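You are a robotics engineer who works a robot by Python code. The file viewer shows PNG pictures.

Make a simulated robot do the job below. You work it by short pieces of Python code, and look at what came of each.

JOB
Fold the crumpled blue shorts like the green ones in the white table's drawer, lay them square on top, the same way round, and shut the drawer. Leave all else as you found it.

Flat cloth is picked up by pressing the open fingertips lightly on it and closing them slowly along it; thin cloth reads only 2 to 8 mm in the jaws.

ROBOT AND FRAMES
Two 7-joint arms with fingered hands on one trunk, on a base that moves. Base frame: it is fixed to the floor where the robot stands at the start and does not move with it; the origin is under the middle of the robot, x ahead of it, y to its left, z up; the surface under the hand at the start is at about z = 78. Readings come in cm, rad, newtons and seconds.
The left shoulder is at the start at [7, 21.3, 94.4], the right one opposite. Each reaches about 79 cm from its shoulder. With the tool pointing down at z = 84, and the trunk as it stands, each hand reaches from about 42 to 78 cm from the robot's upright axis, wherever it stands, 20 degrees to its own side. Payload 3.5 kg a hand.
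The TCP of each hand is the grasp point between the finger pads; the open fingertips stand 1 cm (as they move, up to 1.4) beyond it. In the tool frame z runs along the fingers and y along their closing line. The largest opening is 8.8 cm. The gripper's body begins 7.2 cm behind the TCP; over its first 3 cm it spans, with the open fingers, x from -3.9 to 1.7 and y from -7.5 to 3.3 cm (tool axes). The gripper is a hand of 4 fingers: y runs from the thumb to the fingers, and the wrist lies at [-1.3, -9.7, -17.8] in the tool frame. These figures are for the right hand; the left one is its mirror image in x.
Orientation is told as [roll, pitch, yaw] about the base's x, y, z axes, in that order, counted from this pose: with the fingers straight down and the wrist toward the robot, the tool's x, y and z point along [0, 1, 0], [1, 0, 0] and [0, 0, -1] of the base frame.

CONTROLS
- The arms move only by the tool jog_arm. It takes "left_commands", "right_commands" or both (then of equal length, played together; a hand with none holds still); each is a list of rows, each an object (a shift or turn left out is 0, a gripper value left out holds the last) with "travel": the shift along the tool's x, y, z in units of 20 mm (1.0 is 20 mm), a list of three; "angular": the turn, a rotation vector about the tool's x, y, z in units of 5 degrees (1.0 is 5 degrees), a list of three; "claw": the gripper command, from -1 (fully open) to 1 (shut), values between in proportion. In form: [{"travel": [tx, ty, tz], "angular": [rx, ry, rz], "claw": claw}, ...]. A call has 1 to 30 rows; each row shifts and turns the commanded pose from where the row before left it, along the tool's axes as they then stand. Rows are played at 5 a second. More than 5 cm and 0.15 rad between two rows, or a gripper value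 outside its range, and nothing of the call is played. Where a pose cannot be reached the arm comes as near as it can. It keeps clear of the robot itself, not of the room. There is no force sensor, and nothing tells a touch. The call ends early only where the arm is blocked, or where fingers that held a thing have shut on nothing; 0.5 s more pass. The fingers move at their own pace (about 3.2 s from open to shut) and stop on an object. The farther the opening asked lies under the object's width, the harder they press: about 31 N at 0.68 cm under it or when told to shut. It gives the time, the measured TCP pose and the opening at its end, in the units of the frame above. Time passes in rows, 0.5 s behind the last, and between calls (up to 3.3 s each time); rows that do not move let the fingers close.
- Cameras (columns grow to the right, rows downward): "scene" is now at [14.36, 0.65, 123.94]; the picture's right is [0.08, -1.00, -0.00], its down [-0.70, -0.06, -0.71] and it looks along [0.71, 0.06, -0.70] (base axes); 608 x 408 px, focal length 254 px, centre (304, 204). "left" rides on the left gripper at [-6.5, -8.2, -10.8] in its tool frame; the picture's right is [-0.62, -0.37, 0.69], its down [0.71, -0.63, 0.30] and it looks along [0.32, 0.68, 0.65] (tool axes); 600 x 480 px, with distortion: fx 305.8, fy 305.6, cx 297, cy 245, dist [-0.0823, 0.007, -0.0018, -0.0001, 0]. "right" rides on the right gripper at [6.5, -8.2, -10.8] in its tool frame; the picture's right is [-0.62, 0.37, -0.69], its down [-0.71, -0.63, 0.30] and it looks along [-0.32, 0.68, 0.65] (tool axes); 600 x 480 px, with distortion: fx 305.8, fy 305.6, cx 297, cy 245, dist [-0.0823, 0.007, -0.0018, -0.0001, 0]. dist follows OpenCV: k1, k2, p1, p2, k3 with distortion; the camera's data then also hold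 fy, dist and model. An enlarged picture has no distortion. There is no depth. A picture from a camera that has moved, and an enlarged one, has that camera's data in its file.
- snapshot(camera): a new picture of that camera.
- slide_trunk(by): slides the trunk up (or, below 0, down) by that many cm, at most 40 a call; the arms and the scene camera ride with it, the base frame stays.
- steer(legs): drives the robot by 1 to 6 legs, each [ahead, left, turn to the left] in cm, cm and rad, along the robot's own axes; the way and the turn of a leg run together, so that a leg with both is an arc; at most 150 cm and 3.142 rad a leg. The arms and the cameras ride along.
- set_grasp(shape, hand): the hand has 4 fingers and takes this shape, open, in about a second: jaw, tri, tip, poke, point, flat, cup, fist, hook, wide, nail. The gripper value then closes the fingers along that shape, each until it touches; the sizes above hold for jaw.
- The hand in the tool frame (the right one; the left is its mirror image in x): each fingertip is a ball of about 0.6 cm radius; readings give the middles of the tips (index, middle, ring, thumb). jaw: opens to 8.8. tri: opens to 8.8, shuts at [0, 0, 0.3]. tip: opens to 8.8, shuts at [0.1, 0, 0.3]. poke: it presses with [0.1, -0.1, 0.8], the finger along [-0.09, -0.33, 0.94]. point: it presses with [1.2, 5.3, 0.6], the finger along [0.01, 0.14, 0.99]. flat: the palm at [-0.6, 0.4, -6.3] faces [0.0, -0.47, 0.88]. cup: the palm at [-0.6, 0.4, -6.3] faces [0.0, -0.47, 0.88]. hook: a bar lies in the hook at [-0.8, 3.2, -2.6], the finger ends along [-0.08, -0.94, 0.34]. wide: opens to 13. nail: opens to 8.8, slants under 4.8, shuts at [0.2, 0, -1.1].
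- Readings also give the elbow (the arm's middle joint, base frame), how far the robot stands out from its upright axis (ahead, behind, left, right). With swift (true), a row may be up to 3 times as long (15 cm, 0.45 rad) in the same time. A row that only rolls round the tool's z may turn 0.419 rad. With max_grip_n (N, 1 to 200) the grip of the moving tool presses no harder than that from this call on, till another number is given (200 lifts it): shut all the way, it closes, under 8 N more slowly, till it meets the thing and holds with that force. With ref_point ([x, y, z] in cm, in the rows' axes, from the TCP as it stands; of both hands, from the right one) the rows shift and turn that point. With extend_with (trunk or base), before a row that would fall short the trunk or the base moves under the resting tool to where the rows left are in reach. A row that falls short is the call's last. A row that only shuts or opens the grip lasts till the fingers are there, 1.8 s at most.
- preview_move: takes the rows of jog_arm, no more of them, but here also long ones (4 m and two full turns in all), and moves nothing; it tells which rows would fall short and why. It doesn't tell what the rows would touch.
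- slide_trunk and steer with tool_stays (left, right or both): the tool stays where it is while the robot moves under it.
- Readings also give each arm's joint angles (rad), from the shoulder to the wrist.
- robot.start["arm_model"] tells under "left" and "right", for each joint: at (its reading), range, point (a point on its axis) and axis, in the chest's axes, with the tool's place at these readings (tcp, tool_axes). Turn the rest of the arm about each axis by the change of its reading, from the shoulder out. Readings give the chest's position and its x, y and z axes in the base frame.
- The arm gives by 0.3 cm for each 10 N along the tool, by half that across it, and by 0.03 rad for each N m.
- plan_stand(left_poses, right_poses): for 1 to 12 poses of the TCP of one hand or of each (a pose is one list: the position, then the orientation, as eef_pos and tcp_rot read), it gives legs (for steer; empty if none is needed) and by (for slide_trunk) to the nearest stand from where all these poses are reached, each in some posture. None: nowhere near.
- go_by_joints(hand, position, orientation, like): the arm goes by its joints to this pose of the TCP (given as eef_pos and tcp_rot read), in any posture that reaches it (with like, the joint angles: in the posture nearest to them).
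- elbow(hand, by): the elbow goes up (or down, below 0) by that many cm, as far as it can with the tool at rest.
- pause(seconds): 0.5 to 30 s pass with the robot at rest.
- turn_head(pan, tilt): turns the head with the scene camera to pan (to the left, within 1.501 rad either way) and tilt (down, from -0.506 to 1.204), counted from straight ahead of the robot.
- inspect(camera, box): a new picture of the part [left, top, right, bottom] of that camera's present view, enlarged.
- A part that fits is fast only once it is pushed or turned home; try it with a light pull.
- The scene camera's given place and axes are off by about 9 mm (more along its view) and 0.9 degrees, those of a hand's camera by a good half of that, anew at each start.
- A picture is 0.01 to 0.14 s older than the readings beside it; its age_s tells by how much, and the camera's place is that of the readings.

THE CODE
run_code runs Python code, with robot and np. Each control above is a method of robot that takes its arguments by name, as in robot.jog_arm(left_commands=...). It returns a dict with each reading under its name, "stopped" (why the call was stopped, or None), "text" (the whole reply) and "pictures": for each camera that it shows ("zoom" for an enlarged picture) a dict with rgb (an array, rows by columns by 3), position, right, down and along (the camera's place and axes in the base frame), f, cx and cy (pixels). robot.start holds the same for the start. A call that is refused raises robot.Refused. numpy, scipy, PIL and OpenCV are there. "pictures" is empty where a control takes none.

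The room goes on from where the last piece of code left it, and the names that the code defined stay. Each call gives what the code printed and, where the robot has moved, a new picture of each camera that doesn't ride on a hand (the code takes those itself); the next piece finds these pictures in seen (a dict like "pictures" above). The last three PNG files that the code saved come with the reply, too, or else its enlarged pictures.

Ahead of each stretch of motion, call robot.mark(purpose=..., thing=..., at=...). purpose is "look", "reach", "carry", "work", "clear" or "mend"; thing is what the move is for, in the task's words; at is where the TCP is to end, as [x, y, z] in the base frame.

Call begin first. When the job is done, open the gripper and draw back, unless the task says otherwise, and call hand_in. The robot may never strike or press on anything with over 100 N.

Request:
begin()

```text
The code runs in /workdir/runs/start0.
clock: 0.0
left_eef_pos: [48.22, 23.59, 95.69]
left_tcp_rot: [0.0, 0.002, -0.007]
left_opening: 8.78
left_shape: jaw
left_fingertips: [[-0.5, 4.91, 0.09], [0.93, 5.01, 0.28], [2.32, 5.0, -0.03], [0.02, -5.09, 0.04]]
left_joint angles: [2.969, -0.347, -0.559, 1.965, -0.698, -0.415, 0.131]
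left_elbow: [14.3, 12.7, 121.81]
right_eef_pos: [50.42, -25.17, 99.05]
right_tcp_rot: [0.002, 0.007, -0.002]
right_opening: 8.76
right_shape: jaw
right_fingertips: [[0.52, 4.9, 0.2], [-0.93, 4.98, 0.37], [-2.27, 5.03, 0.01], [-0.02, -4.97, 0.08]]
right_joint angles: [2.728, 0.703, 0.948, 1.693, 1.253, -0.351, -0.646]
right_elbow: [18.2, -38.59, 115.69]
trunk travel left (down, up): [-50.7, 33.3]
robot x, y, heading: [0.12, 0.17, -0.001]
stands out: [57.0, 26.0, 30.0, 46.0]
chest position: [0.25, -0.06, 94.37]
chest axes: [[1.0, 0.0, -0.0024], [0.0, 1.0, 0.0007], [0.0024, -0.0007, 1.0]]
head pan, tilt: [0.082, 0.777]
at 0 s; pictures: scene
```

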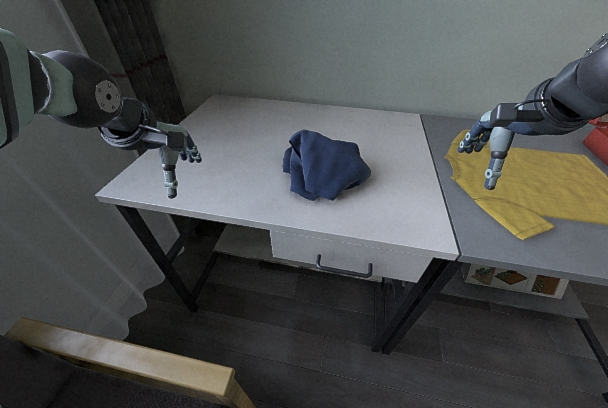

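```python
import numpy as np, json
from PIL import Image
print(robot.start.keys())
print(robot.start['arm_model'])
p=robot.start['pictures']['scene']
print({k:v for k,v in p.items() if k!='rgb'})
Image.fromarray(p['rgb']).resize((1824,1224),Image.LANCZOS).save('s0.png')
r=robot.inspect(camera='scene',box=[250,110,400,215])
r2=robot.inspect(camera='scene',box=[250,205,470,330])
Image.fromarray(r['pictures']['zoom']['rgb']).save('z0.png')
Image.fromarray(r2['pictures']['zoom']['rgb']).save('z1.png')
print(r['text'])
print({k:v for k,v in r['pictures']['zoom'].items() if k!='rgb'}, r['pictures']['zoom']['rgb'].shape)
```

```text
dict_keys(['stopped', 'text', 'clock', 'left_eef_pos', 'left_tcp_rot', 'left_opening', 'left_shape', 'left_fingertips', 'left_joint angles', 'left_elbow', 'right_eef_pos', 'right_tcp_rot', 'right_opening', 'right_shape', 'right_fingertips', 'right_joint angles', 'right_elbow', 'trunk travel left (down, up)', 'robot x, y, heading', 'stands out', 'chest position', 'chest axes', 'head pan, tilt', 'pictures', 'arm_model'])
{'left': {'at': [2.9695, -0.3468, -0.55868, 1.96437, -0.69778, -0.41469, 0.13142], 'range': [[-1.15192, 2.96706], [-0.40143, 2.56563], [-2.56563, 2.56563], [0.03491, 2.51327], [-1.46608, 1.46608], [-2.00713, 2.00713], [-3.00197, 3.00197]], 'point': [[6.77, 14.61, 0.02], [6.77, 21.35, 0.02], [8.17, 18.35, 8.23], [13.96, 12.79, 27.48], [31.72, 25.52, 22.81], [38.02, 25.09, 19.28], [41.34, 25.05, 14.9]], 'axis': [[0.0, -1.0, 0.0007], [-0.9856, 0.0001, 0.1689], [-0.1588, 0.3392, -0.9272], [-0.4738, 0.7977, 0.373], [0.4789, -0.1221, 0.8694], [-0.1118, -0.9907, -0.0775], [-0.604, 0.0058, 0.797]], 'slides': [False, False, False, False, False, False, False], 'tcp': [47.75, 23.72, 1.52], 'tool_axes': [[0.0074, 1.0, -0.0017], [1.0, -0.0074, 0.0027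], [0.0027, -0.0017, -1.0]]}, 'right': {'at': [2.72725, 0.70319, 0.94684, 1.69297, 1.25367, -0.34994, -0.64577], 'range': [[-1.15192, 2.96706], [-0.40143, 2.56563], [-2.56563, 2.56563], [0.03491, 2.51327], [-1.46608, 1.46608], [-2.00713, 2.00713], [-3.00197, 3.00197]], 'point': [[6.77, -14.47, 0.04], [6.77, -21.22, 0.05], [9.47, -26.94, 6.24], [17.94, -38.5, 21.4], [34.65, -24.77, 27.03], [40.3, -26.27, 22.78], [43.6, -26.28, 18.38]], 'axis': [[0.0, -1.0, 0.0007], [0.9163, -0.0003, -0.4004], [0.3054, -0.6462, 0.6994], [-0.5924, 0.4461, 0.6708], [-0.394, 0.5659, -0.7243], [-0.4828, -0.798, -0.3608], [0.5996, -0.001, -0.8003]], 'slides': [False, False, False, False, False, False, False], 'tcp': [49.94, -25.03, 4.97], 'tool_axes': [[0.0015, 1.0, -0.0001], [1.0, -0.0015, -0.0028], [-0.0028, -0.0001, -1.0]]}}
{'position': array([ 14.36,   0.65, 123.94]), 'right': array([ 8.110e-02, -9.967e-01, -9.000e-04]), 'down': array([-0.7001, -0.0564, -0.7118]), 'along': array([ 0.7094,  0.0584, -0.7024]), 'f': 254.1, 'cx': 304.0, 'cy': 204.0, 'age_s': 0.036}
3.89 times; it has an f, cx and cy of its own
{'position': array([ 14.36,   0.65, 123.94]), 'right': array([ 8.110e-02, -9.967e-01, -9.000e-04]), 'down': array([-0.7001, -0.0564, -0.7118]), 'along': array([ 0.7094,  0.0584, -0.7024]), 'f': 987.5, 'cx': 222.4, 'cy': 365.3, 'age_s': 0.036} (408, 608, 3)
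at 0 s; pictures: s0.png, z0.png, z1.png
```

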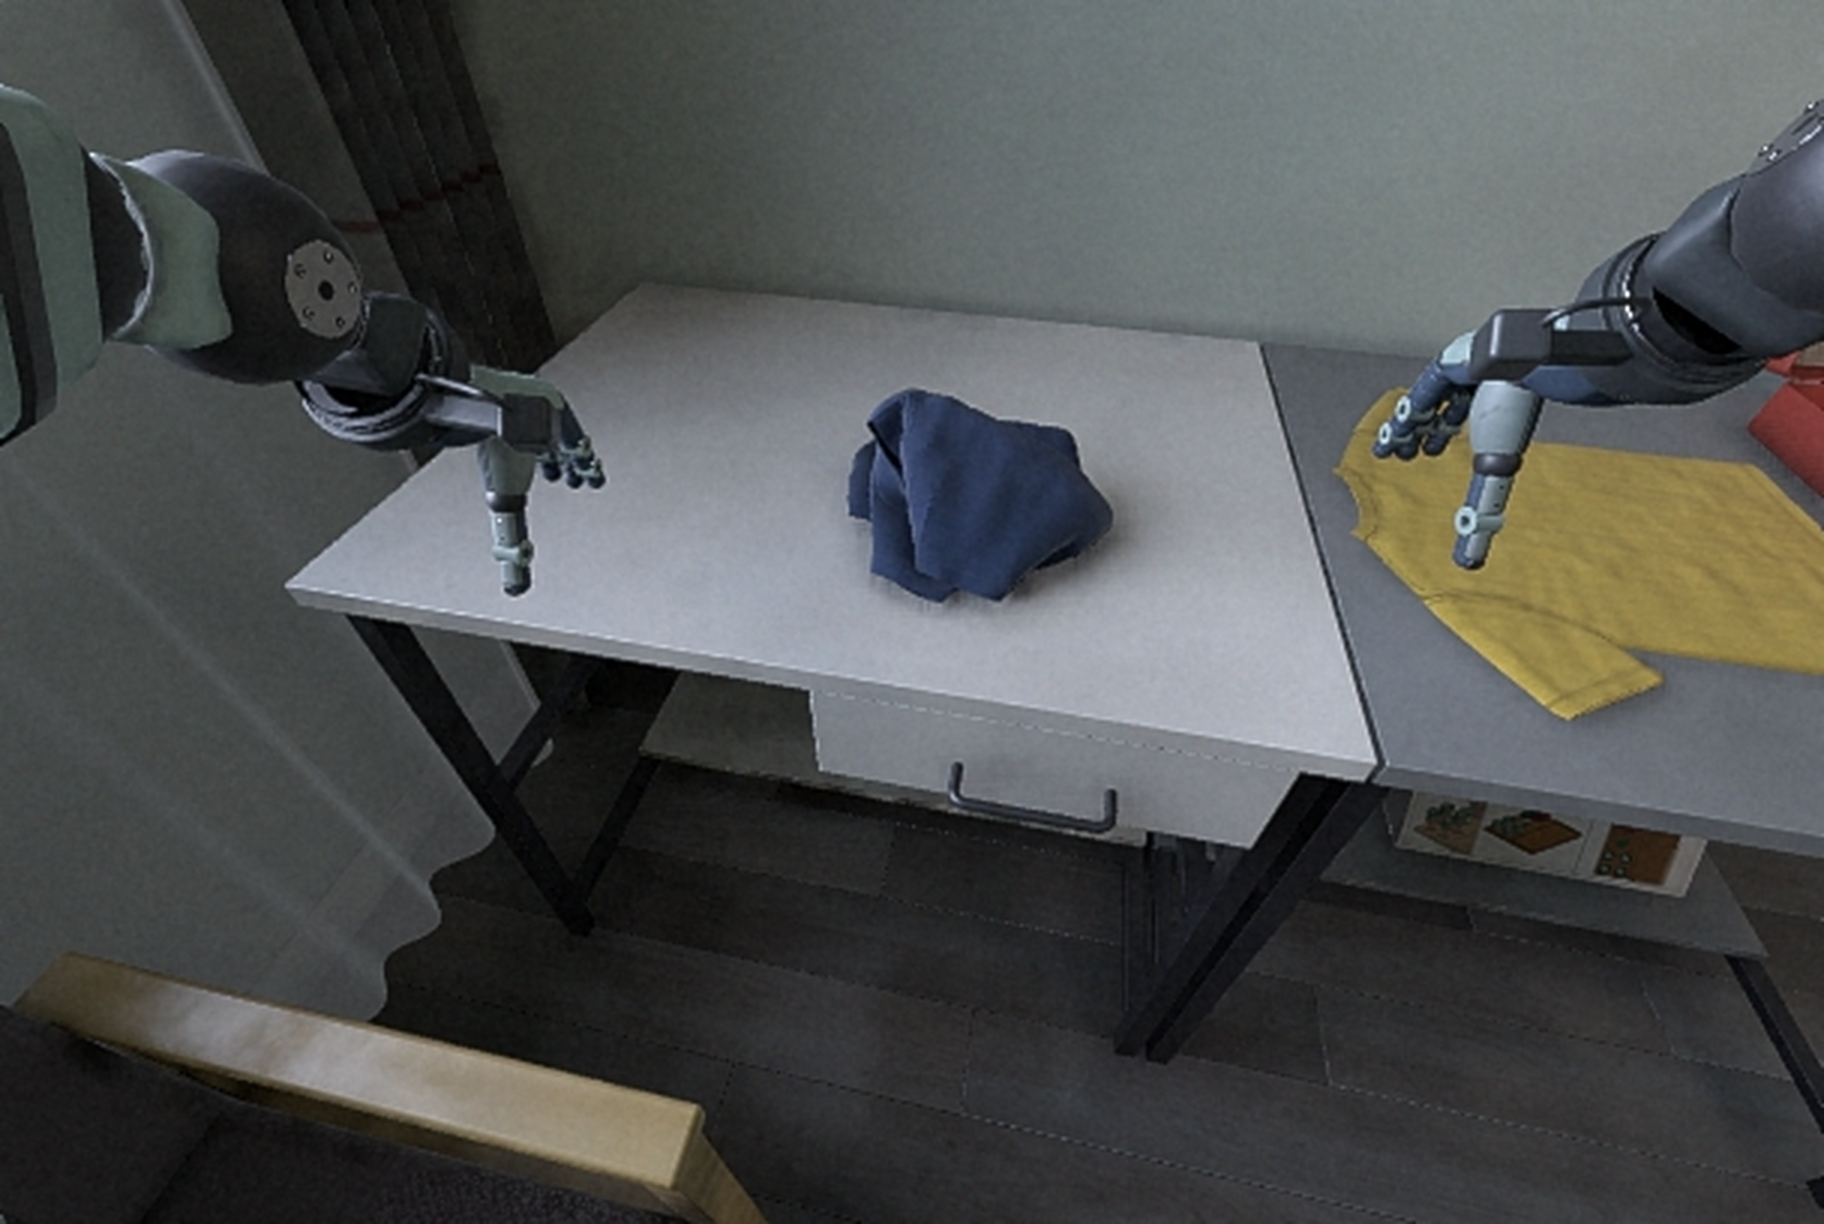

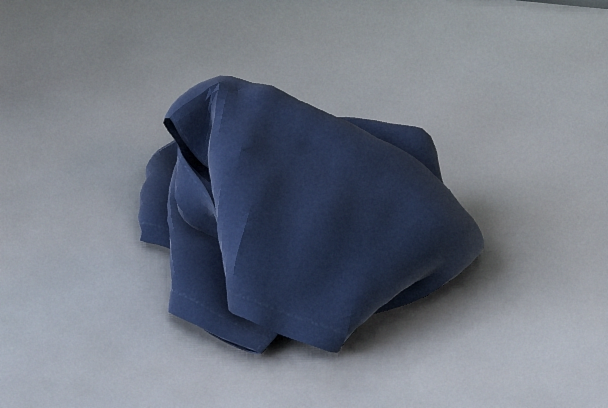

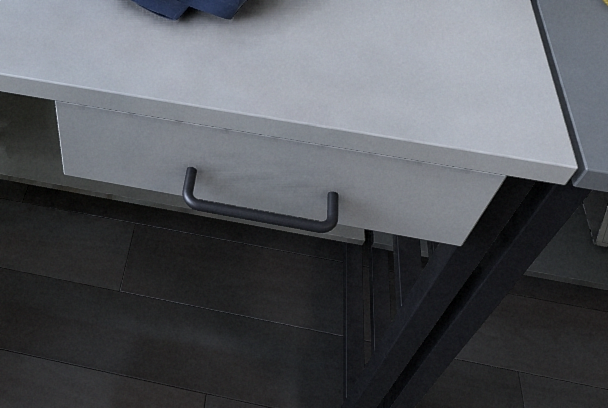

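```python
import cv2
from scipy.spatial.transform import Rotation as Rot
def ray(p,u,v):
    if 'dist' in p and p.get('dist') is not None:
        K=np.array([[p['f'],0,p['cx']],[0,p.get('fy',p['f']),p['cy']],[0,0,1.]])
        x,y=cv2.undistortPoints(np.array([[[u,v]]],float),K,np.array(p['dist'],float))[0,0]
    else:
        x=(u-p['cx'])/p['f'];y=(v-p['cy'])/p['f']
    d=np.array(p['along'])+x*np.array(p['right'])+y*np.array(p['down'])
    return np.array(p['position'],float),d/np.linalg.norm(d)
def onz(p,u,v,z=78):
    o,d=ray(p,u,v); return o+d*(z-o[2])/d[2]
def proj(p,X):
    X=np.atleast_2d(np.array(X,float))-p['position']
    c=np.stack([X@p['right'],X@p['down'],X@p['along']],1)
    if 'dist' in p and p.get('dist') is not None:
        K=np.array([[p['f'],0,p['cx']],[0,p.get('fy',p['f']),p['cy']],[0,0,1.]])
        return cv2.projectPoints(c,np.zeros(3),np.zeros(3),K,np.array(p['dist'],float))[0][:,0]
    return c[:,:2]/c[:,2:]*p['f']+[p['cx'],p['cy']]
def tri(*obs):
    A=np.zeros((3,3));b=np.zeros(3);rs=[]
    for p,u,v in obs:
        o,d=ray(p,u,v);M=np.eye(3)-np.outer(d,d);A+=M;b+=M@o;rs.append((o,M))
    X=np.linalg.solve(A,b)
    return X,[np.linalg.norm(M@(X-o)) for o,M in rs]
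def save(p,name,s=1):
    im=Image.fromarray(p['rgb'])
    if s!=1: im=im.resize((int(im.width*s),int(im.height*s)),Image.LANCZOS)
    im.save(name)
np.set_printoptions(precision=2,suppress=True)
S0=p
for n,(u,v) in dict(fl=(286,586),fr=(1377,765),br=(1258,342),bl=(641,285),sh1=(850,515),sh2=(945,602),sh3=(1003,600),sh4=(1112,520),chair=(700,1105)).items():
    print(n,onz(p,u/3,v/3))
L0=robot.snapshot(camera='left')['pictures']['left'];R0=robot.snapshot(camera='right')['pictures']['right']
print({k:v for k,v in L0.items() if k!='rgb'})
save(L0,'l.png',2);save(R0,'r.png',2)
```

```text
fl [59.57 60.25 78.  ]
fr [ 47.95 -29.82  78.  ]
br [115.7  -37.47  78.  ]
bl [127.94  51.24  78.  ]
sh1 [73.83 11.66 78.  ]
sh2 [62.22  1.71 78.  ]
sh3 [62.88 -3.32 78.  ]
sh4 [ 75.08 -13.97  78.  ]
chair [23.61 12.47 78.  ]
{'position': array([ 39.89,  17.15, 106.54]), 'right': array([-0.37, -0.62, -0.69]), 'down': array([-0.62,  0.72, -0.3 ]), 'along': array([ 0.69,  0.32, -0.65]), 'f': 305.8, 'cx': 297.0, 'cy': 245.0, 'fy': 305.6, 'dist': array([-0.08,  0.01, -0.  , -0.  ,  0.  ]), 'model': 'radial', 'age_s': 0.043}
at 0 s; pictures: l.png, r.png
```

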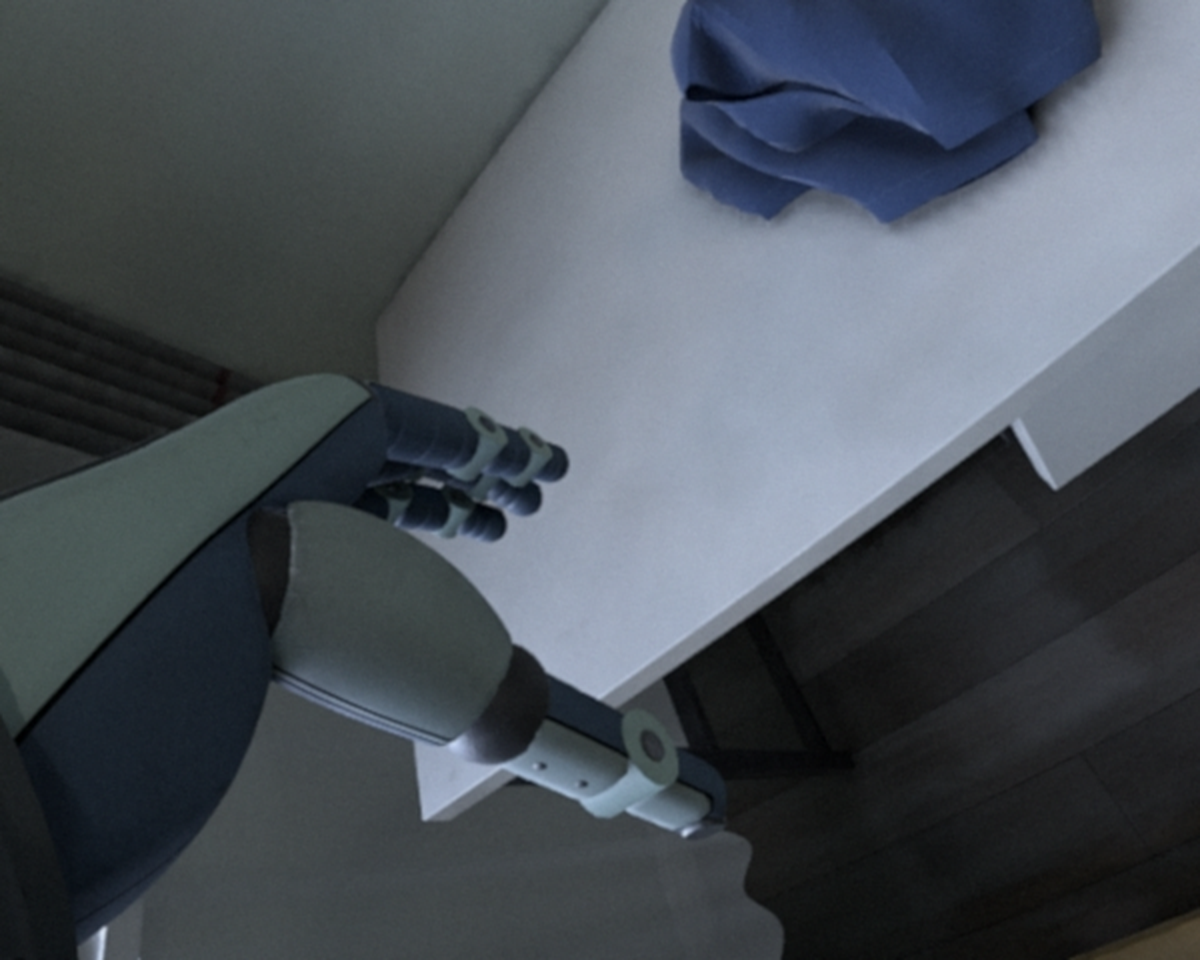

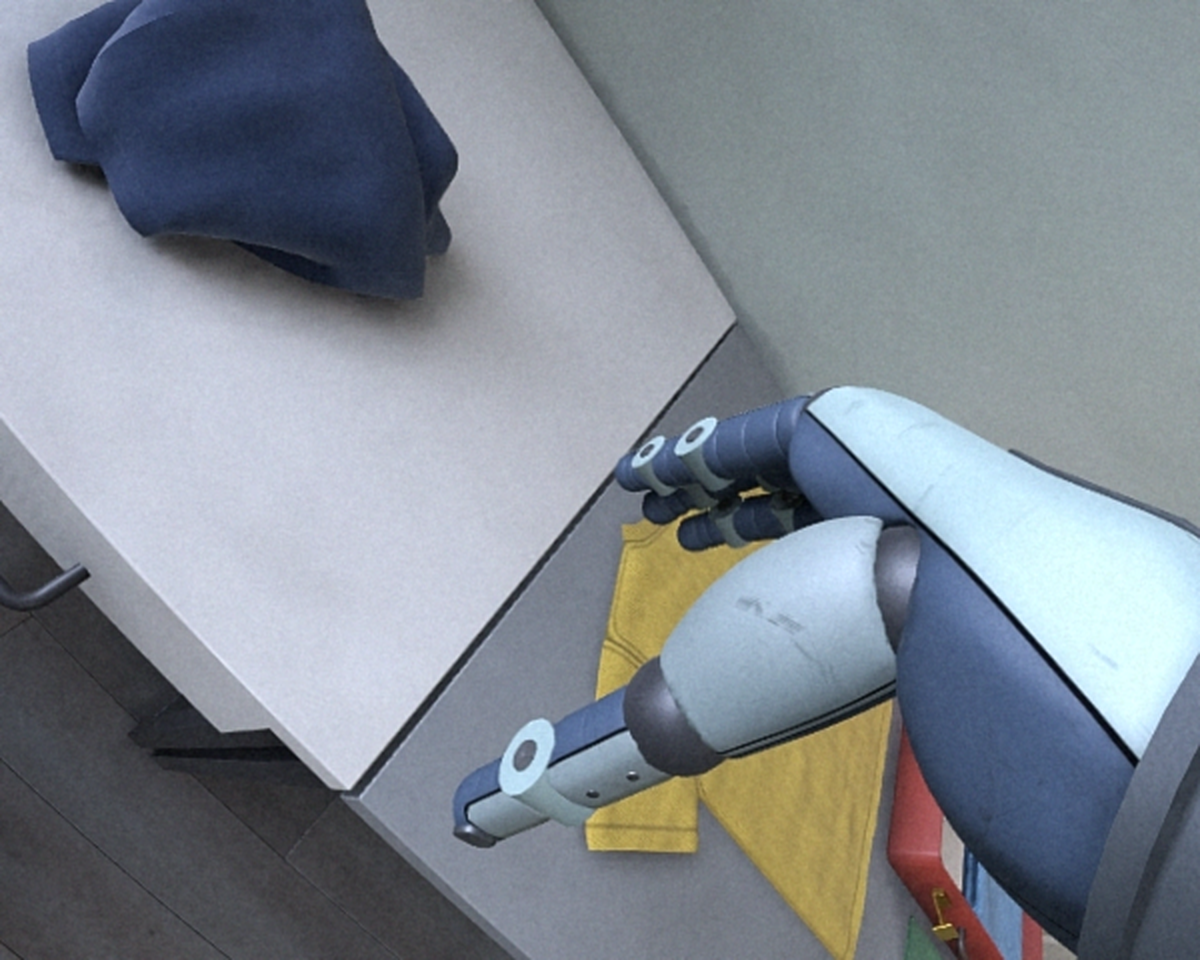

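```python
def T(n,s,o,pt):
    X,e=tri((S0,s[0]/3-.33,s[1]/3-.33),(o,pt[0]/2-.25,pt[1]/2-.25));print(n,X,np.round(e,2));return X
T('fr',(1377,765),R0,(348,790));T('br',(1258,342),R0,(736,320));T('fl',(286,586),L0,(423,820));T('bl',(641,285),L0,(378,320))
T('handle base R',(1112,793),R0,(82,572));T('handle corner R',(1107,826),R0,(22,603))
T('dr TL',(810,690),L0,(1012,422));T('dr BL',(819,768),L0,(1056,489));T('dr TR',(1299,773),R0,(272,727));T('dr BR',(1252,848),R0,(222,732))
T('hem a',(850,515),L0,(770,219));T('hem b',(872,570),L0,(886,222));T('hem c',(917,570),L0,(948,148));T('hem d',(1003,600),R0,(146,236));T('hem d',(1003,600),L0,(1100,57))
T('top',(868,421),L0,(686,95))
T('sleeve',(1567,720),R0,(587,850));T('sleeve',(1663,683),R0,(697,852))
for i,b in enumerate([[275,122,335,182],[275,155,345,210],[320,130,380,195]]):
    save(robot.inspect(camera='scene',box=b)['pictures']['zoom'],f'z{i}.png',2)
```

```text
fr [ 48.52 -30.92  77.15] [0.56 0.56]
br [141.7  -47.04  66.4 ] [0.02 0.02]
fl [64.18 66.28 72.98] [0.43 0.43]
bl [101.07  38.62  87.95] [1.27 1.27]
handle base R [ 51.1  -13.98  66.64] [0.65 0.65]
handle corner R [ 47.92 -13.23  66.62] [0.61 0.61]
dr TL [52.77 11.9  76.91] [0.27 0.27]
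dr BL [52.38 11.81 66.8 ] [0.49 0.49]
dr TR [ 49.37 -26.61  74.17] [0.55 0.55]
dr BR [ 49.59 -26.9   62.08] [0.64 0.64]
hem a [68.87 10.8  82.09] [0.13 0.13]
hem b [62.76  8.05 81.19] [0.23 0.23]
hem c [62.03  4.17 82.13] [0.25 0.25]
hem d [63.62 -3.56 76.81] [0.51 0.51]
hem d [60.47 -3.04 80.45] [0.05 0.05]
top [72.04  9.25 89.53] [0.14 0.14]
sleeve [ 52.92 -45.5   78.68] [0.58 0.58]
sleeve [ 57.16 -54.58  79.12] [0.73 0.73]
at 0 s; pictures: z0.png, z1.png, z2.png
```

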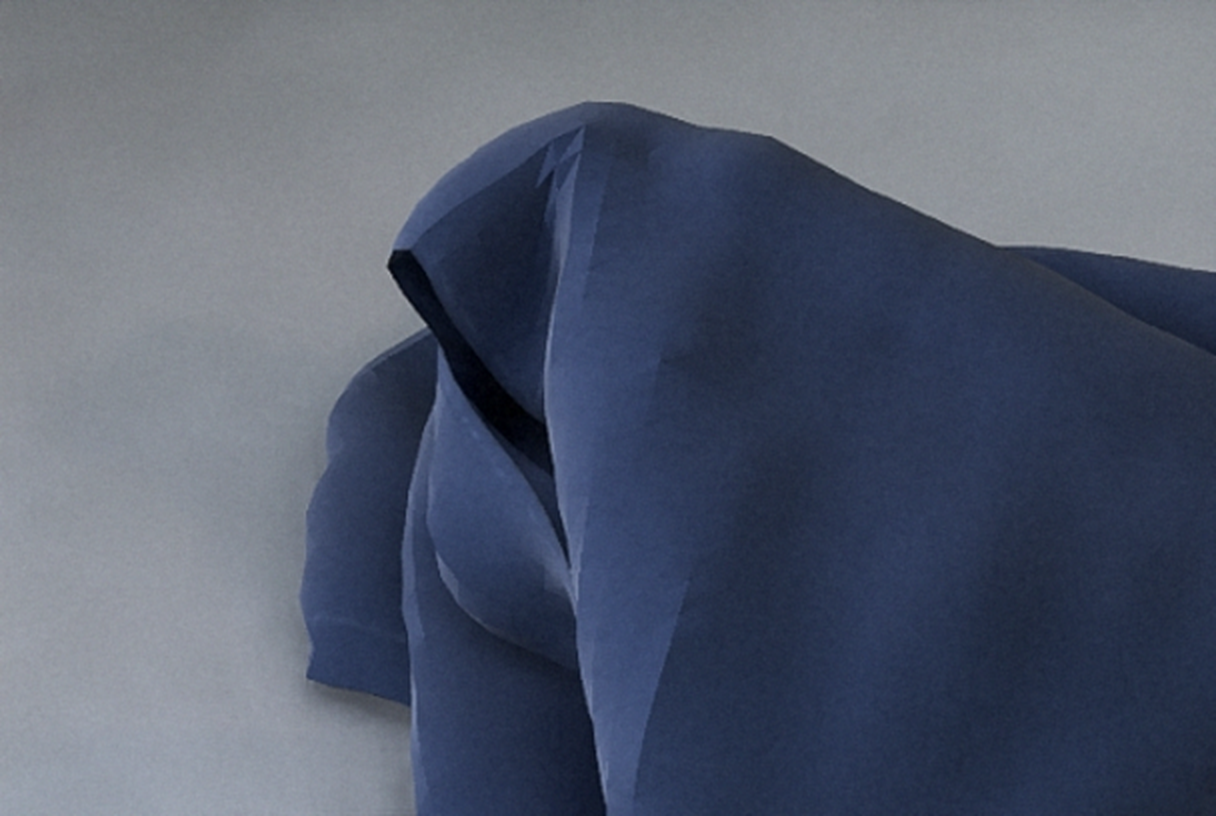

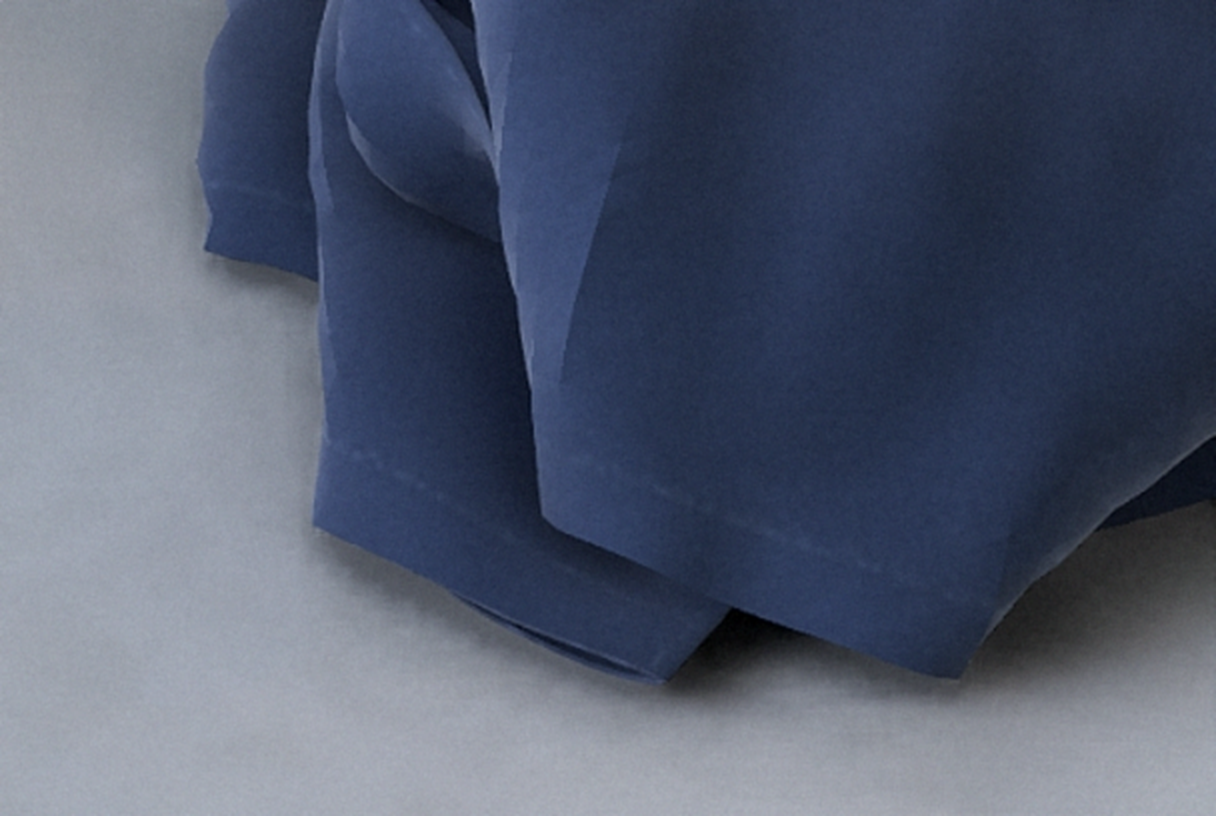

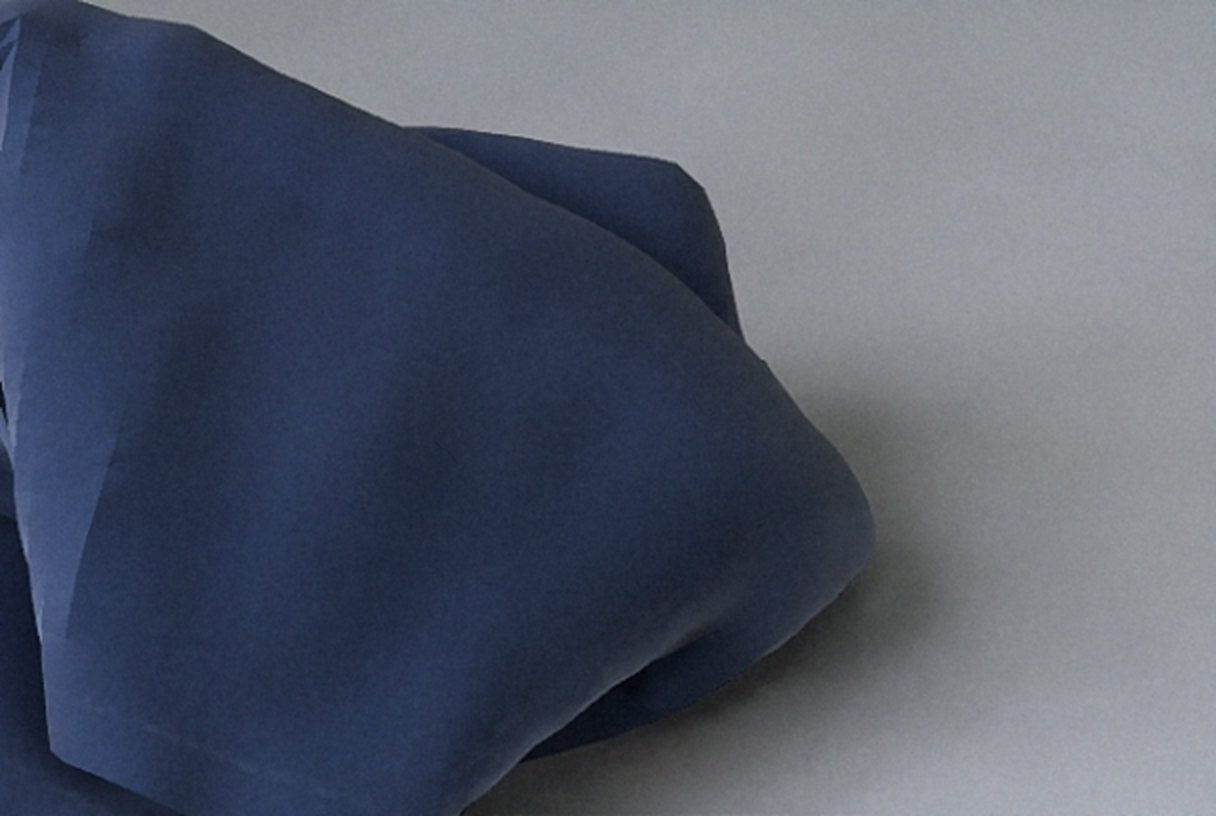

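```python
def zoom(cam,box):
    return robot.inspect(camera=cam,box=[int(b) for b in box])['pictures']['zoom']
def zoomat(cam,u,v,w=100):
    W,H=(608,408) if cam=='scene' else (600,480)
    h=w*H/W
    l=int(np.clip(u-w/2,0,W-w));t=int(np.clip(v-h/2,0,H-h-1))
    return zoom(cam,[l,t,l+w,int(t+h)])
def toolR(rpy):
    return Rot.from_euler('xyz',rpy).as_matrix()@np.array([[0,1,0],[1,0,0],[0,0,-1.]]).T
def tips(st,h):
    return np.array(st[h+'_eef_pos'])+np.array(st[h+'_fingertips'])@toolR(st[h+'_tcp_rot']).T
def mosaic(ims,name,cols=3):
    H=max(i.shape[0] for i in ims);W=max(i.shape[1] for i in ims)
    rows=(len(ims)+cols-1)//cols
    M=np.zeros((rows*H,cols*W,3),np.uint8)
    for k,i in enumerate(ims):
        M[k//cols*H:k//cols*H+i.shape[0],k%cols*W:k%cols*W+i.shape[1]]=i
    Image.fromarray(M).save(name)
def gam(im,g=0.7): return (255*(im/255.)**g).astype(np.uint8)
st=robot.start
Z=[zoomat('scene',185,178),zoomat('scene',477,165),zoomat('scene',120,195),zoomat('scene',440,255),zoomat('scene',215,100),zoomat('scene',420,115)]
ims=[]
for z in Z:
    im=gam(z['rgb']).copy()
    for h in ('left','right'):
        for q in proj(z,tips(st,h)):
            cv2.circle(im,(int(round(q[0])),int(round(q[1]))),3,(255,0,0),-1)
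    ims.append(im)
mosaic(ims,'m.png')
for h,P in (('left',L0),('right',R0)):
    im=cv2.resize(gam(P['rgb']),None,fx=2,fy=2,interpolation=cv2.INTER_CUBIC)
    for q in proj(P,tips(st,h)):
        cv2.circle(im,(int(q[0]*2+.5),int(q[1]*2+.5)),3,(255,0,0),-1)
    Image.fromarray(im).save(h+'.png')
```

```text
at 0 s; pictures: m.png, left.png, right.png
```

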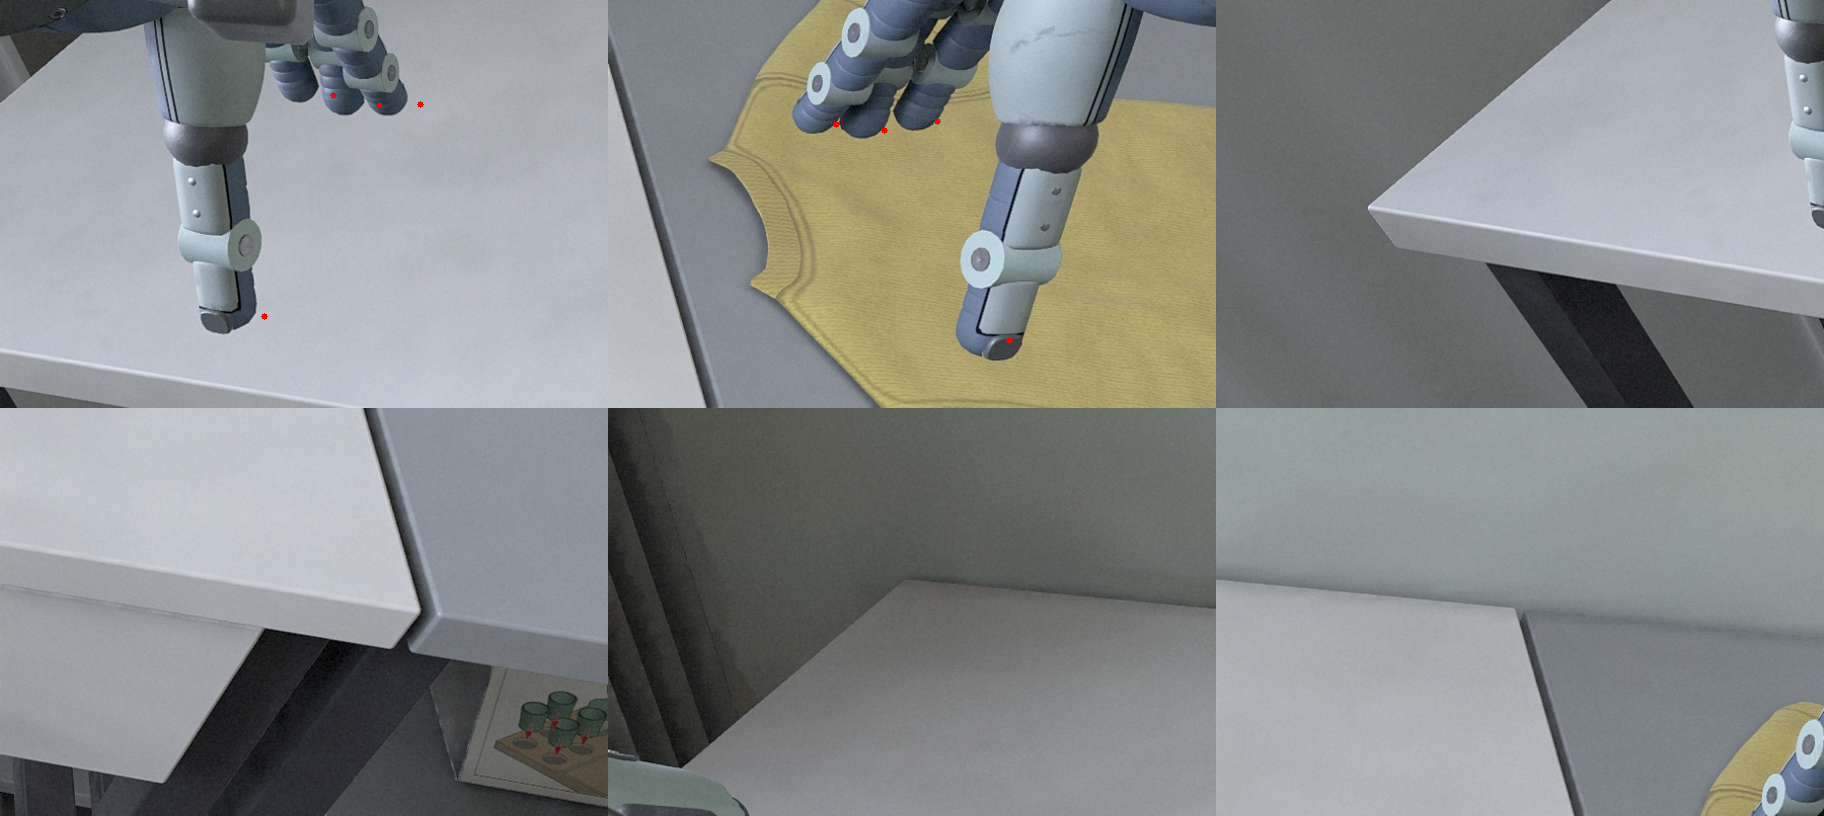

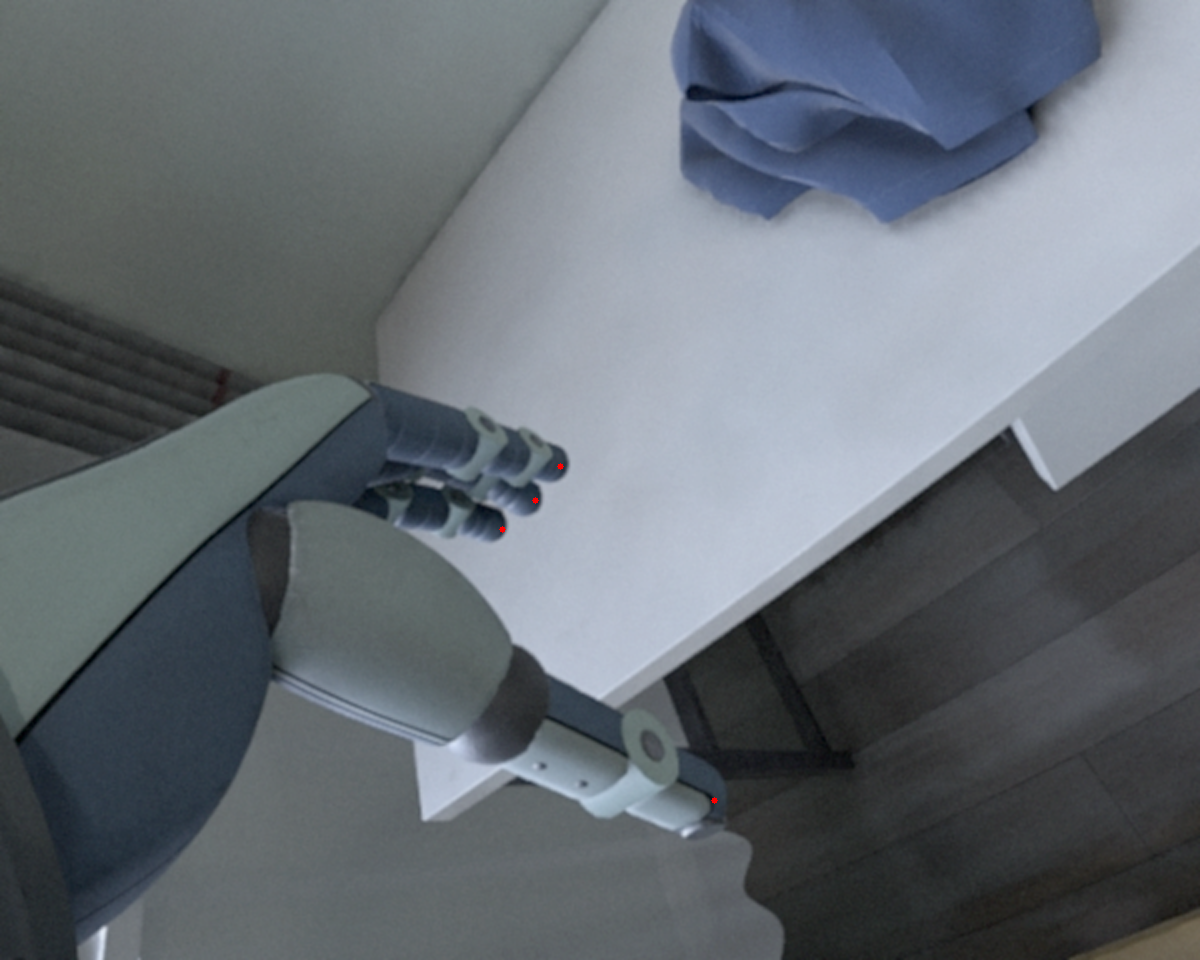

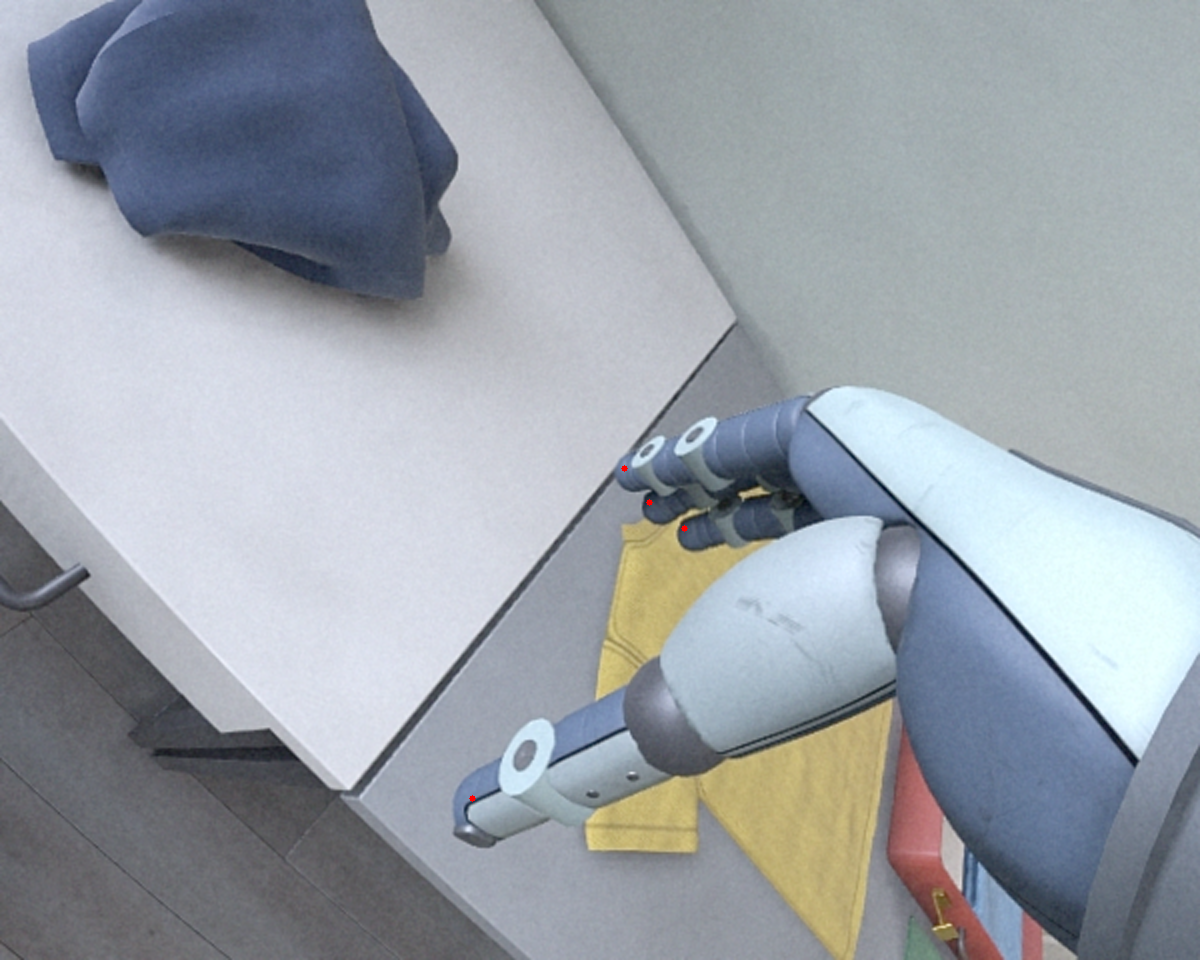

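```python
from scipy.optimize import least_squares
CAL={c:np.zeros(6) for c in ('scene','left','right')}
def fix(p,cam,c=None):
    c=CAL[cam] if c is None else c
    B=np.array([p['right'],p['down'],p['along']],float).T
    U,_,Vt=np.linalg.svd(B);B=U@Vt
    q=dict(p);B2=B@Rot.from_rotvec(c[3:]).as_matrix()
    q['position']=np.array(p['position'])+B@c[:3];q['right'],q['down'],q['along']=B2.T
    return q
OBS=[] # (name,cam,pic,u,v,sigma_deg)
def ob(n,cam,p,u,v,s=0.12): OBS.append((n,cam,{k:v_ for k,v_ in p.items() if k!='rgb'},u,v,s))
KN={} # known points name->(X,sig)
for h,z,pts in (('left',Z[0],[(388,97),(343,97),(297,84),(231,310)]),('right',Z[1],[(205,114),(254,119),(307,111),(376,333)])):
    for i,pt in enumerate(pts):
        KN[h+str(i)]=(tips(st,h)[i],0.3); ob(h+str(i),'scene',z,*pt,0.2)
for h,P,pts in (('left',L0,[(551,462),(524,498),(488,523),(700,800)]),('right',R0,[(633,473),(659,505),(695,533),(481,808)])):
    for i,pt in enumerate(pts):
        KN[h+'c'+str(i)]=(tips(st,h)[i],0.15); ob(h+'c'+str(i),h,P,pt[0]/2-.25,pt[1]/2-.25,0.4)
ob('fl','scene',Z[2],1369-1216,207);ob('fr','scene',Z[3],419,611-408);ob('bl','scene',Z[4],905-608,580-408);ob('br','scene',Z[5],1516-1216,608-408)
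ob('dTR','scene',Z[3],263,629-408);ob('dBR','scene',Z[3],164,782-408)
def o2(n,c,u,v,s=.15): ob(n,c,L0 if c=='left' else R0,u/2-.25,v/2-.25,s)
def o3(n,u,v,s=.2): ob(n,'scene',S0,u/3-.33,v/3-.33,s)
o2('fl','left',423,820);o2('bl','left',377,320,.25);o2('fr','right',348,790);o2('br','right',736,320)
o2('dTR','right',272,727);o2('dBR','right',222,732);o2('dTL','left',1012,422);o2('dBL','left',1056,489);o3('dTL',810,690);o3('dBL',819,768)
o3('hbR',1112,793,.3);o2('hbR','right',82,572,.3);o3('hcR',1107,826,.3);o2('hcR','right',22,603,.3)
o3('ha',850,515);o2('ha','left',770,219);o3('hb',872,570);o2('hb','left',886,222);o3('hc',917,570);o2('hc','left',948,148)
o3('hd',1003,600);o2('hd','left',1100,57);o2('hd','right',146,236);o3('top',868,421);o2('top','left',686,95)
o3('he',945,602);o2('he','left',1037,140);o2('he','right',56,160)
o3('s1',1567,720);o2('s1','right',587,850);o3('s2',1663,683);o2('s2','right',697,852)
def BA(extra=None,verbose=True):
    names=sorted({o[0] for o in OBS});X0=[]
    for n in names:
        if n in KN: X0.append(KN[n][0])
        else:
            oo=[(fix(o[2],o[1]),o[3],o[4]) for o in OBS if o[0]==n]
            X0.append(tri(*oo)[0] if len(oo)>1 else onz(*oo[0]))
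    def un(x): return {c:x[6*i:6*i+6] for i,c in enumerate(('scene','left','right'))},dict(zip(names,x[18:].reshape(-1,3)))
    def f(x,det=False):
        C,P=un(x);r=[]
        for n,c,p,u,v,s in OBS:
            o,d=ray(fix(p,c,C[c]),u,v);w=P[n]-o;w/=np.linalg.norm(w);e=np.degrees(w-d)/s;r+=list(e)
            if det and np.linalg.norm(e)>1.5: print('  res',n,c,np.linalg.norm(e).round(1))
        for n in names:
            if n in KN: r+=list((P[n]-KN[n][0])/KN[n][1])
        r+=list(C['scene']/[.55,.55,.8,.01,.01,.01])
        for c in('left','right'): r+=list(C[c]/[.4,.4,.5,.009,.009,.009])
        if extra: r+=extra(P)
        return np.array(r)
    s=least_squares(f,np.r_[CAL['scene'],CAL['left'],CAL['right'],np.ravel(X0)],loss='soft_l1',x_scale='jac')
    C,P=un(s.x);f(s.x,verbose)
    for c in C: CAL[c]=C[c].copy(); print(c,C[c][:3],np.degrees(C[c][3:]))
    return P
def ex(P):
    z=np.mean([P[k][2] for k in('fl','fr','bl','br')])
    r=[(P[k][2]-z)/.05 for k in('fl','fr','bl','br')]+[(z-78)/1.]
    r+=list((P['fl']-P['fr']-P['bl']+P['br'])/.1)
    a=P['fl']-P['fr'];b=P['br']-P['fr'];r+=[a@b/np.linalg.norm(a)/.1]
    r+=list((P['dTR']-P['dBR'])[:2]/.1)+list((P['dTL']-P['dBL'])[:2]/.1)+[(P['dTL']-P['dTR'])[2]/.1,(P['dBL']-P['dBR'])[2]/.1]
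    r+=[(P['s1'][2]-z-.5)/.5,(P['s2'][2]-z-.5)/.5]
    return r
P=BA(ex)
for n in P:
    if n not in KN: print(n,P[n])
```

```text
res bl left 1.7
  res dBL left 1.6
scene [-0.1   0.32  0.55] [ 0.15  0.98 -0.04]
left [0.37 0.02 0.39] [-0.45 -0.32 -0.49]
right [-0.22 -0.07 -0.16] [0.21 0.02 0.49]
bl [128.41  49.13  77.76]
br [116.81 -39.7   77.75]
dBL [53.88 11.4  63.81]
dBR [ 48.98 -26.55  63.8 ]
dTL [53.9  11.48 74.95]
dTR [ 48.97 -26.52  74.95]
fl [59.74 58.12 77.77]
fr [ 48.15 -30.74  77.76]
ha [72.71 10.35 78.8 ]
hb [65.29  7.41 78.59]
hbR [ 50.52 -14.11  68.12]
hc [64.26  3.33 79.91]
hcR [ 47.49 -13.35  68.  ]
hd [62.31 -4.16 78.34]
he [61.42  0.87 78.68]
s1 [ 52.96 -46.08  78.25]
s2 [ 57.66 -56.15  78.16]
top [75.86  8.72 87.05]
at 0 s; pictures: none, as the robot has not moved
```

```python
from scipy.spatial.transform import Slerp
TH=np.arctan2(-(P['fl']-P['fr'])[0],(P['fl']-P['fr'])[1]);O=P['fr'].copy();O[2]=0;ZT=77.76
U=np.array([np.cos(TH),np.sin(TH),0]);V=np.array([-np.sin(TH),np.cos(TH),0]);EZ=np.array([0,0,1.])
def W(u,v,z): return O+u*U+v*V+z*EZ
def Tf(X): X=np.array(X,float)-O; return np.array([X@U,X@V,X[...,2]]).T
print(np.degrees(TH),Tf([0,0,0]))
R00=np.array([[0,1,0],[1,0,0],[0,0,-1.]]).T
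def Rt(yaw=0,pitch=0,roll=0): # degrees; yaw in table frame; pitch>0 fingers tilt forward; roll about closing dir
    return Rot.from_euler('z',TH+np.radians(yaw)).as_matrix()@Rot.from_euler('y',-np.radians(pitch)).as_matrix()@Rot.from_euler('x',np.radians(roll)).as_matrix()@R00
def rpy(R): return list(Rot.from_matrix(R@R00.T).as_euler('xyz'))
ST=dict(robot.start)
def upd(r):
    ST.update({k:v for k,v in r.items() if k not in('pictures',)})
    return r
def cur(h): return np.array(ST[h+'_eef_pos'],float),toolR(ST[h+'_tcp_rot'])
def mkrows(p0,R0_,poses):
    rows=[]
    for p,R,c in poses:
        row={'travel':[float(a) for a in R0_.T@(p-p0)/2],'angular':[float(a) for a in np.degrees(Rot.from_matrix(R0_.T@R).as_rotvec())/5]}
        if c is not None: row['claw']=float(np.clip(c,-1,1))
        rows.append(row);p0,R0_=p,R
    return rows
def prev(h,wps):
    p0,R0_=cur(h)
    return robot.preview_move(**{h+'_commands':mkrows(p0,R0_,[(np.array(p,float),R,None) for p,R in wps])})['text']
for pitch,yaw in((45,0),(45,20),(30,0)):
    print(pitch,yaw,prev('right',[(W(-10,22,80),Rt(yaw,pitch))]+[(W(-2.9-d,23.4,68.1),Rt(yaw,pitch)) for d in (0,5,10,15,20,25,30)]));print()
# chair rail
Sf=fix(S0,'scene');Lf=fix(L0,'left')
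for z in (45,55,65,75):
    print(z,onz(Sf,70/3,955/3,z),onz(Sf,700/3,1105/3,z),'|',onz(Lf,535,479,z),onz(Lf,599,452,z))
```

```text
-7.4337524889040205 [-51.72  24.25   0.  ]
45 0 right hand would fall short: row 1, 2, 3, 4, 5, 6, 7, 8 (row 1: joint 4 at its end (1 is at the shoulder); short by 12.5 cm and 0.367 rad; no clear posture reaches the last pose from here; it does with the base 0.0 cm ahead and 20.0 to the left and the trunk moved by 15.0; with extend_with the robot looks for a place from which the rows are in reach)
right fingertips at the last pose, as now bent (base frame): [[22.1, -3.2, 71.5], [22.0, -4.6, 71.5], [21.6, -6.0, 71.7], [15.0, -2.8, 64.5]]

45 20 right hand would fall short: row 1, 2, 3, 4, 5, 6, 7, 8 (row 1: joint 4 at its end (1 is at the shoulder); short by 12.7 cm and 0.384 rad; no clear posture reaches the last pose from here; it does with the base 0.0 cm ahead and 10.0 to the left and the trunk moved by 15.0; it does with the tool turned by [0.175, -0.157, 0.14] rad about the base axes; with extend_with the robot looks for a place from which the rows are in reach)
right fingertips at the last pose, as now bent (base frame): [[21.9, -2.0, 71.4], [22.3, -3.3, 71.5], [22.4, -4.7, 71.7], [15.1, -4.0, 64.5]]

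30 0 right hand would fall short: row 1, 2, 3, 4, 5, 6, 7, 8 (row 1: joint 4 at its end (1 is at the shoulder); short by 8.6 cm and 0.175 rad; no clear posture reaches the last pose from here; it does with the base -7.1 cm ahead and 7.1 to the left and the trunk moved by 30.0; with extend_with the robot looks for a place from which the rows are in reach)
right fingertips at the last pose, as now bent (base frame): [[22.8, -3.3, 70.4], [22.8, -4.7, 70.4], [22.5, -6.1, 70.6], [14.2, -2.7, 65.5]]

45 [38.88 85.41 45.  ] [30.76 19.73 45.  ] | [32.59 33.   45.  ] [31.58 23.49 45.  ]
55 [35.77 74.61 55.  ] [28.69 17.31 55.  ] | [33.81 30.39 55.  ] [32.96 22.43 55.  ]
65 [32.66 63.8  65.  ] [26.61 14.89 65.  ] | [35.02 27.77 65.  ] [34.34 21.38 65.  ]
75 [29.55 52.99 75.  ] [24.54 12.47 75.  ] | [36.24 25.16 75.  ] [35.72 20.32 75.  ]
at 0 s; pictures: scene
```

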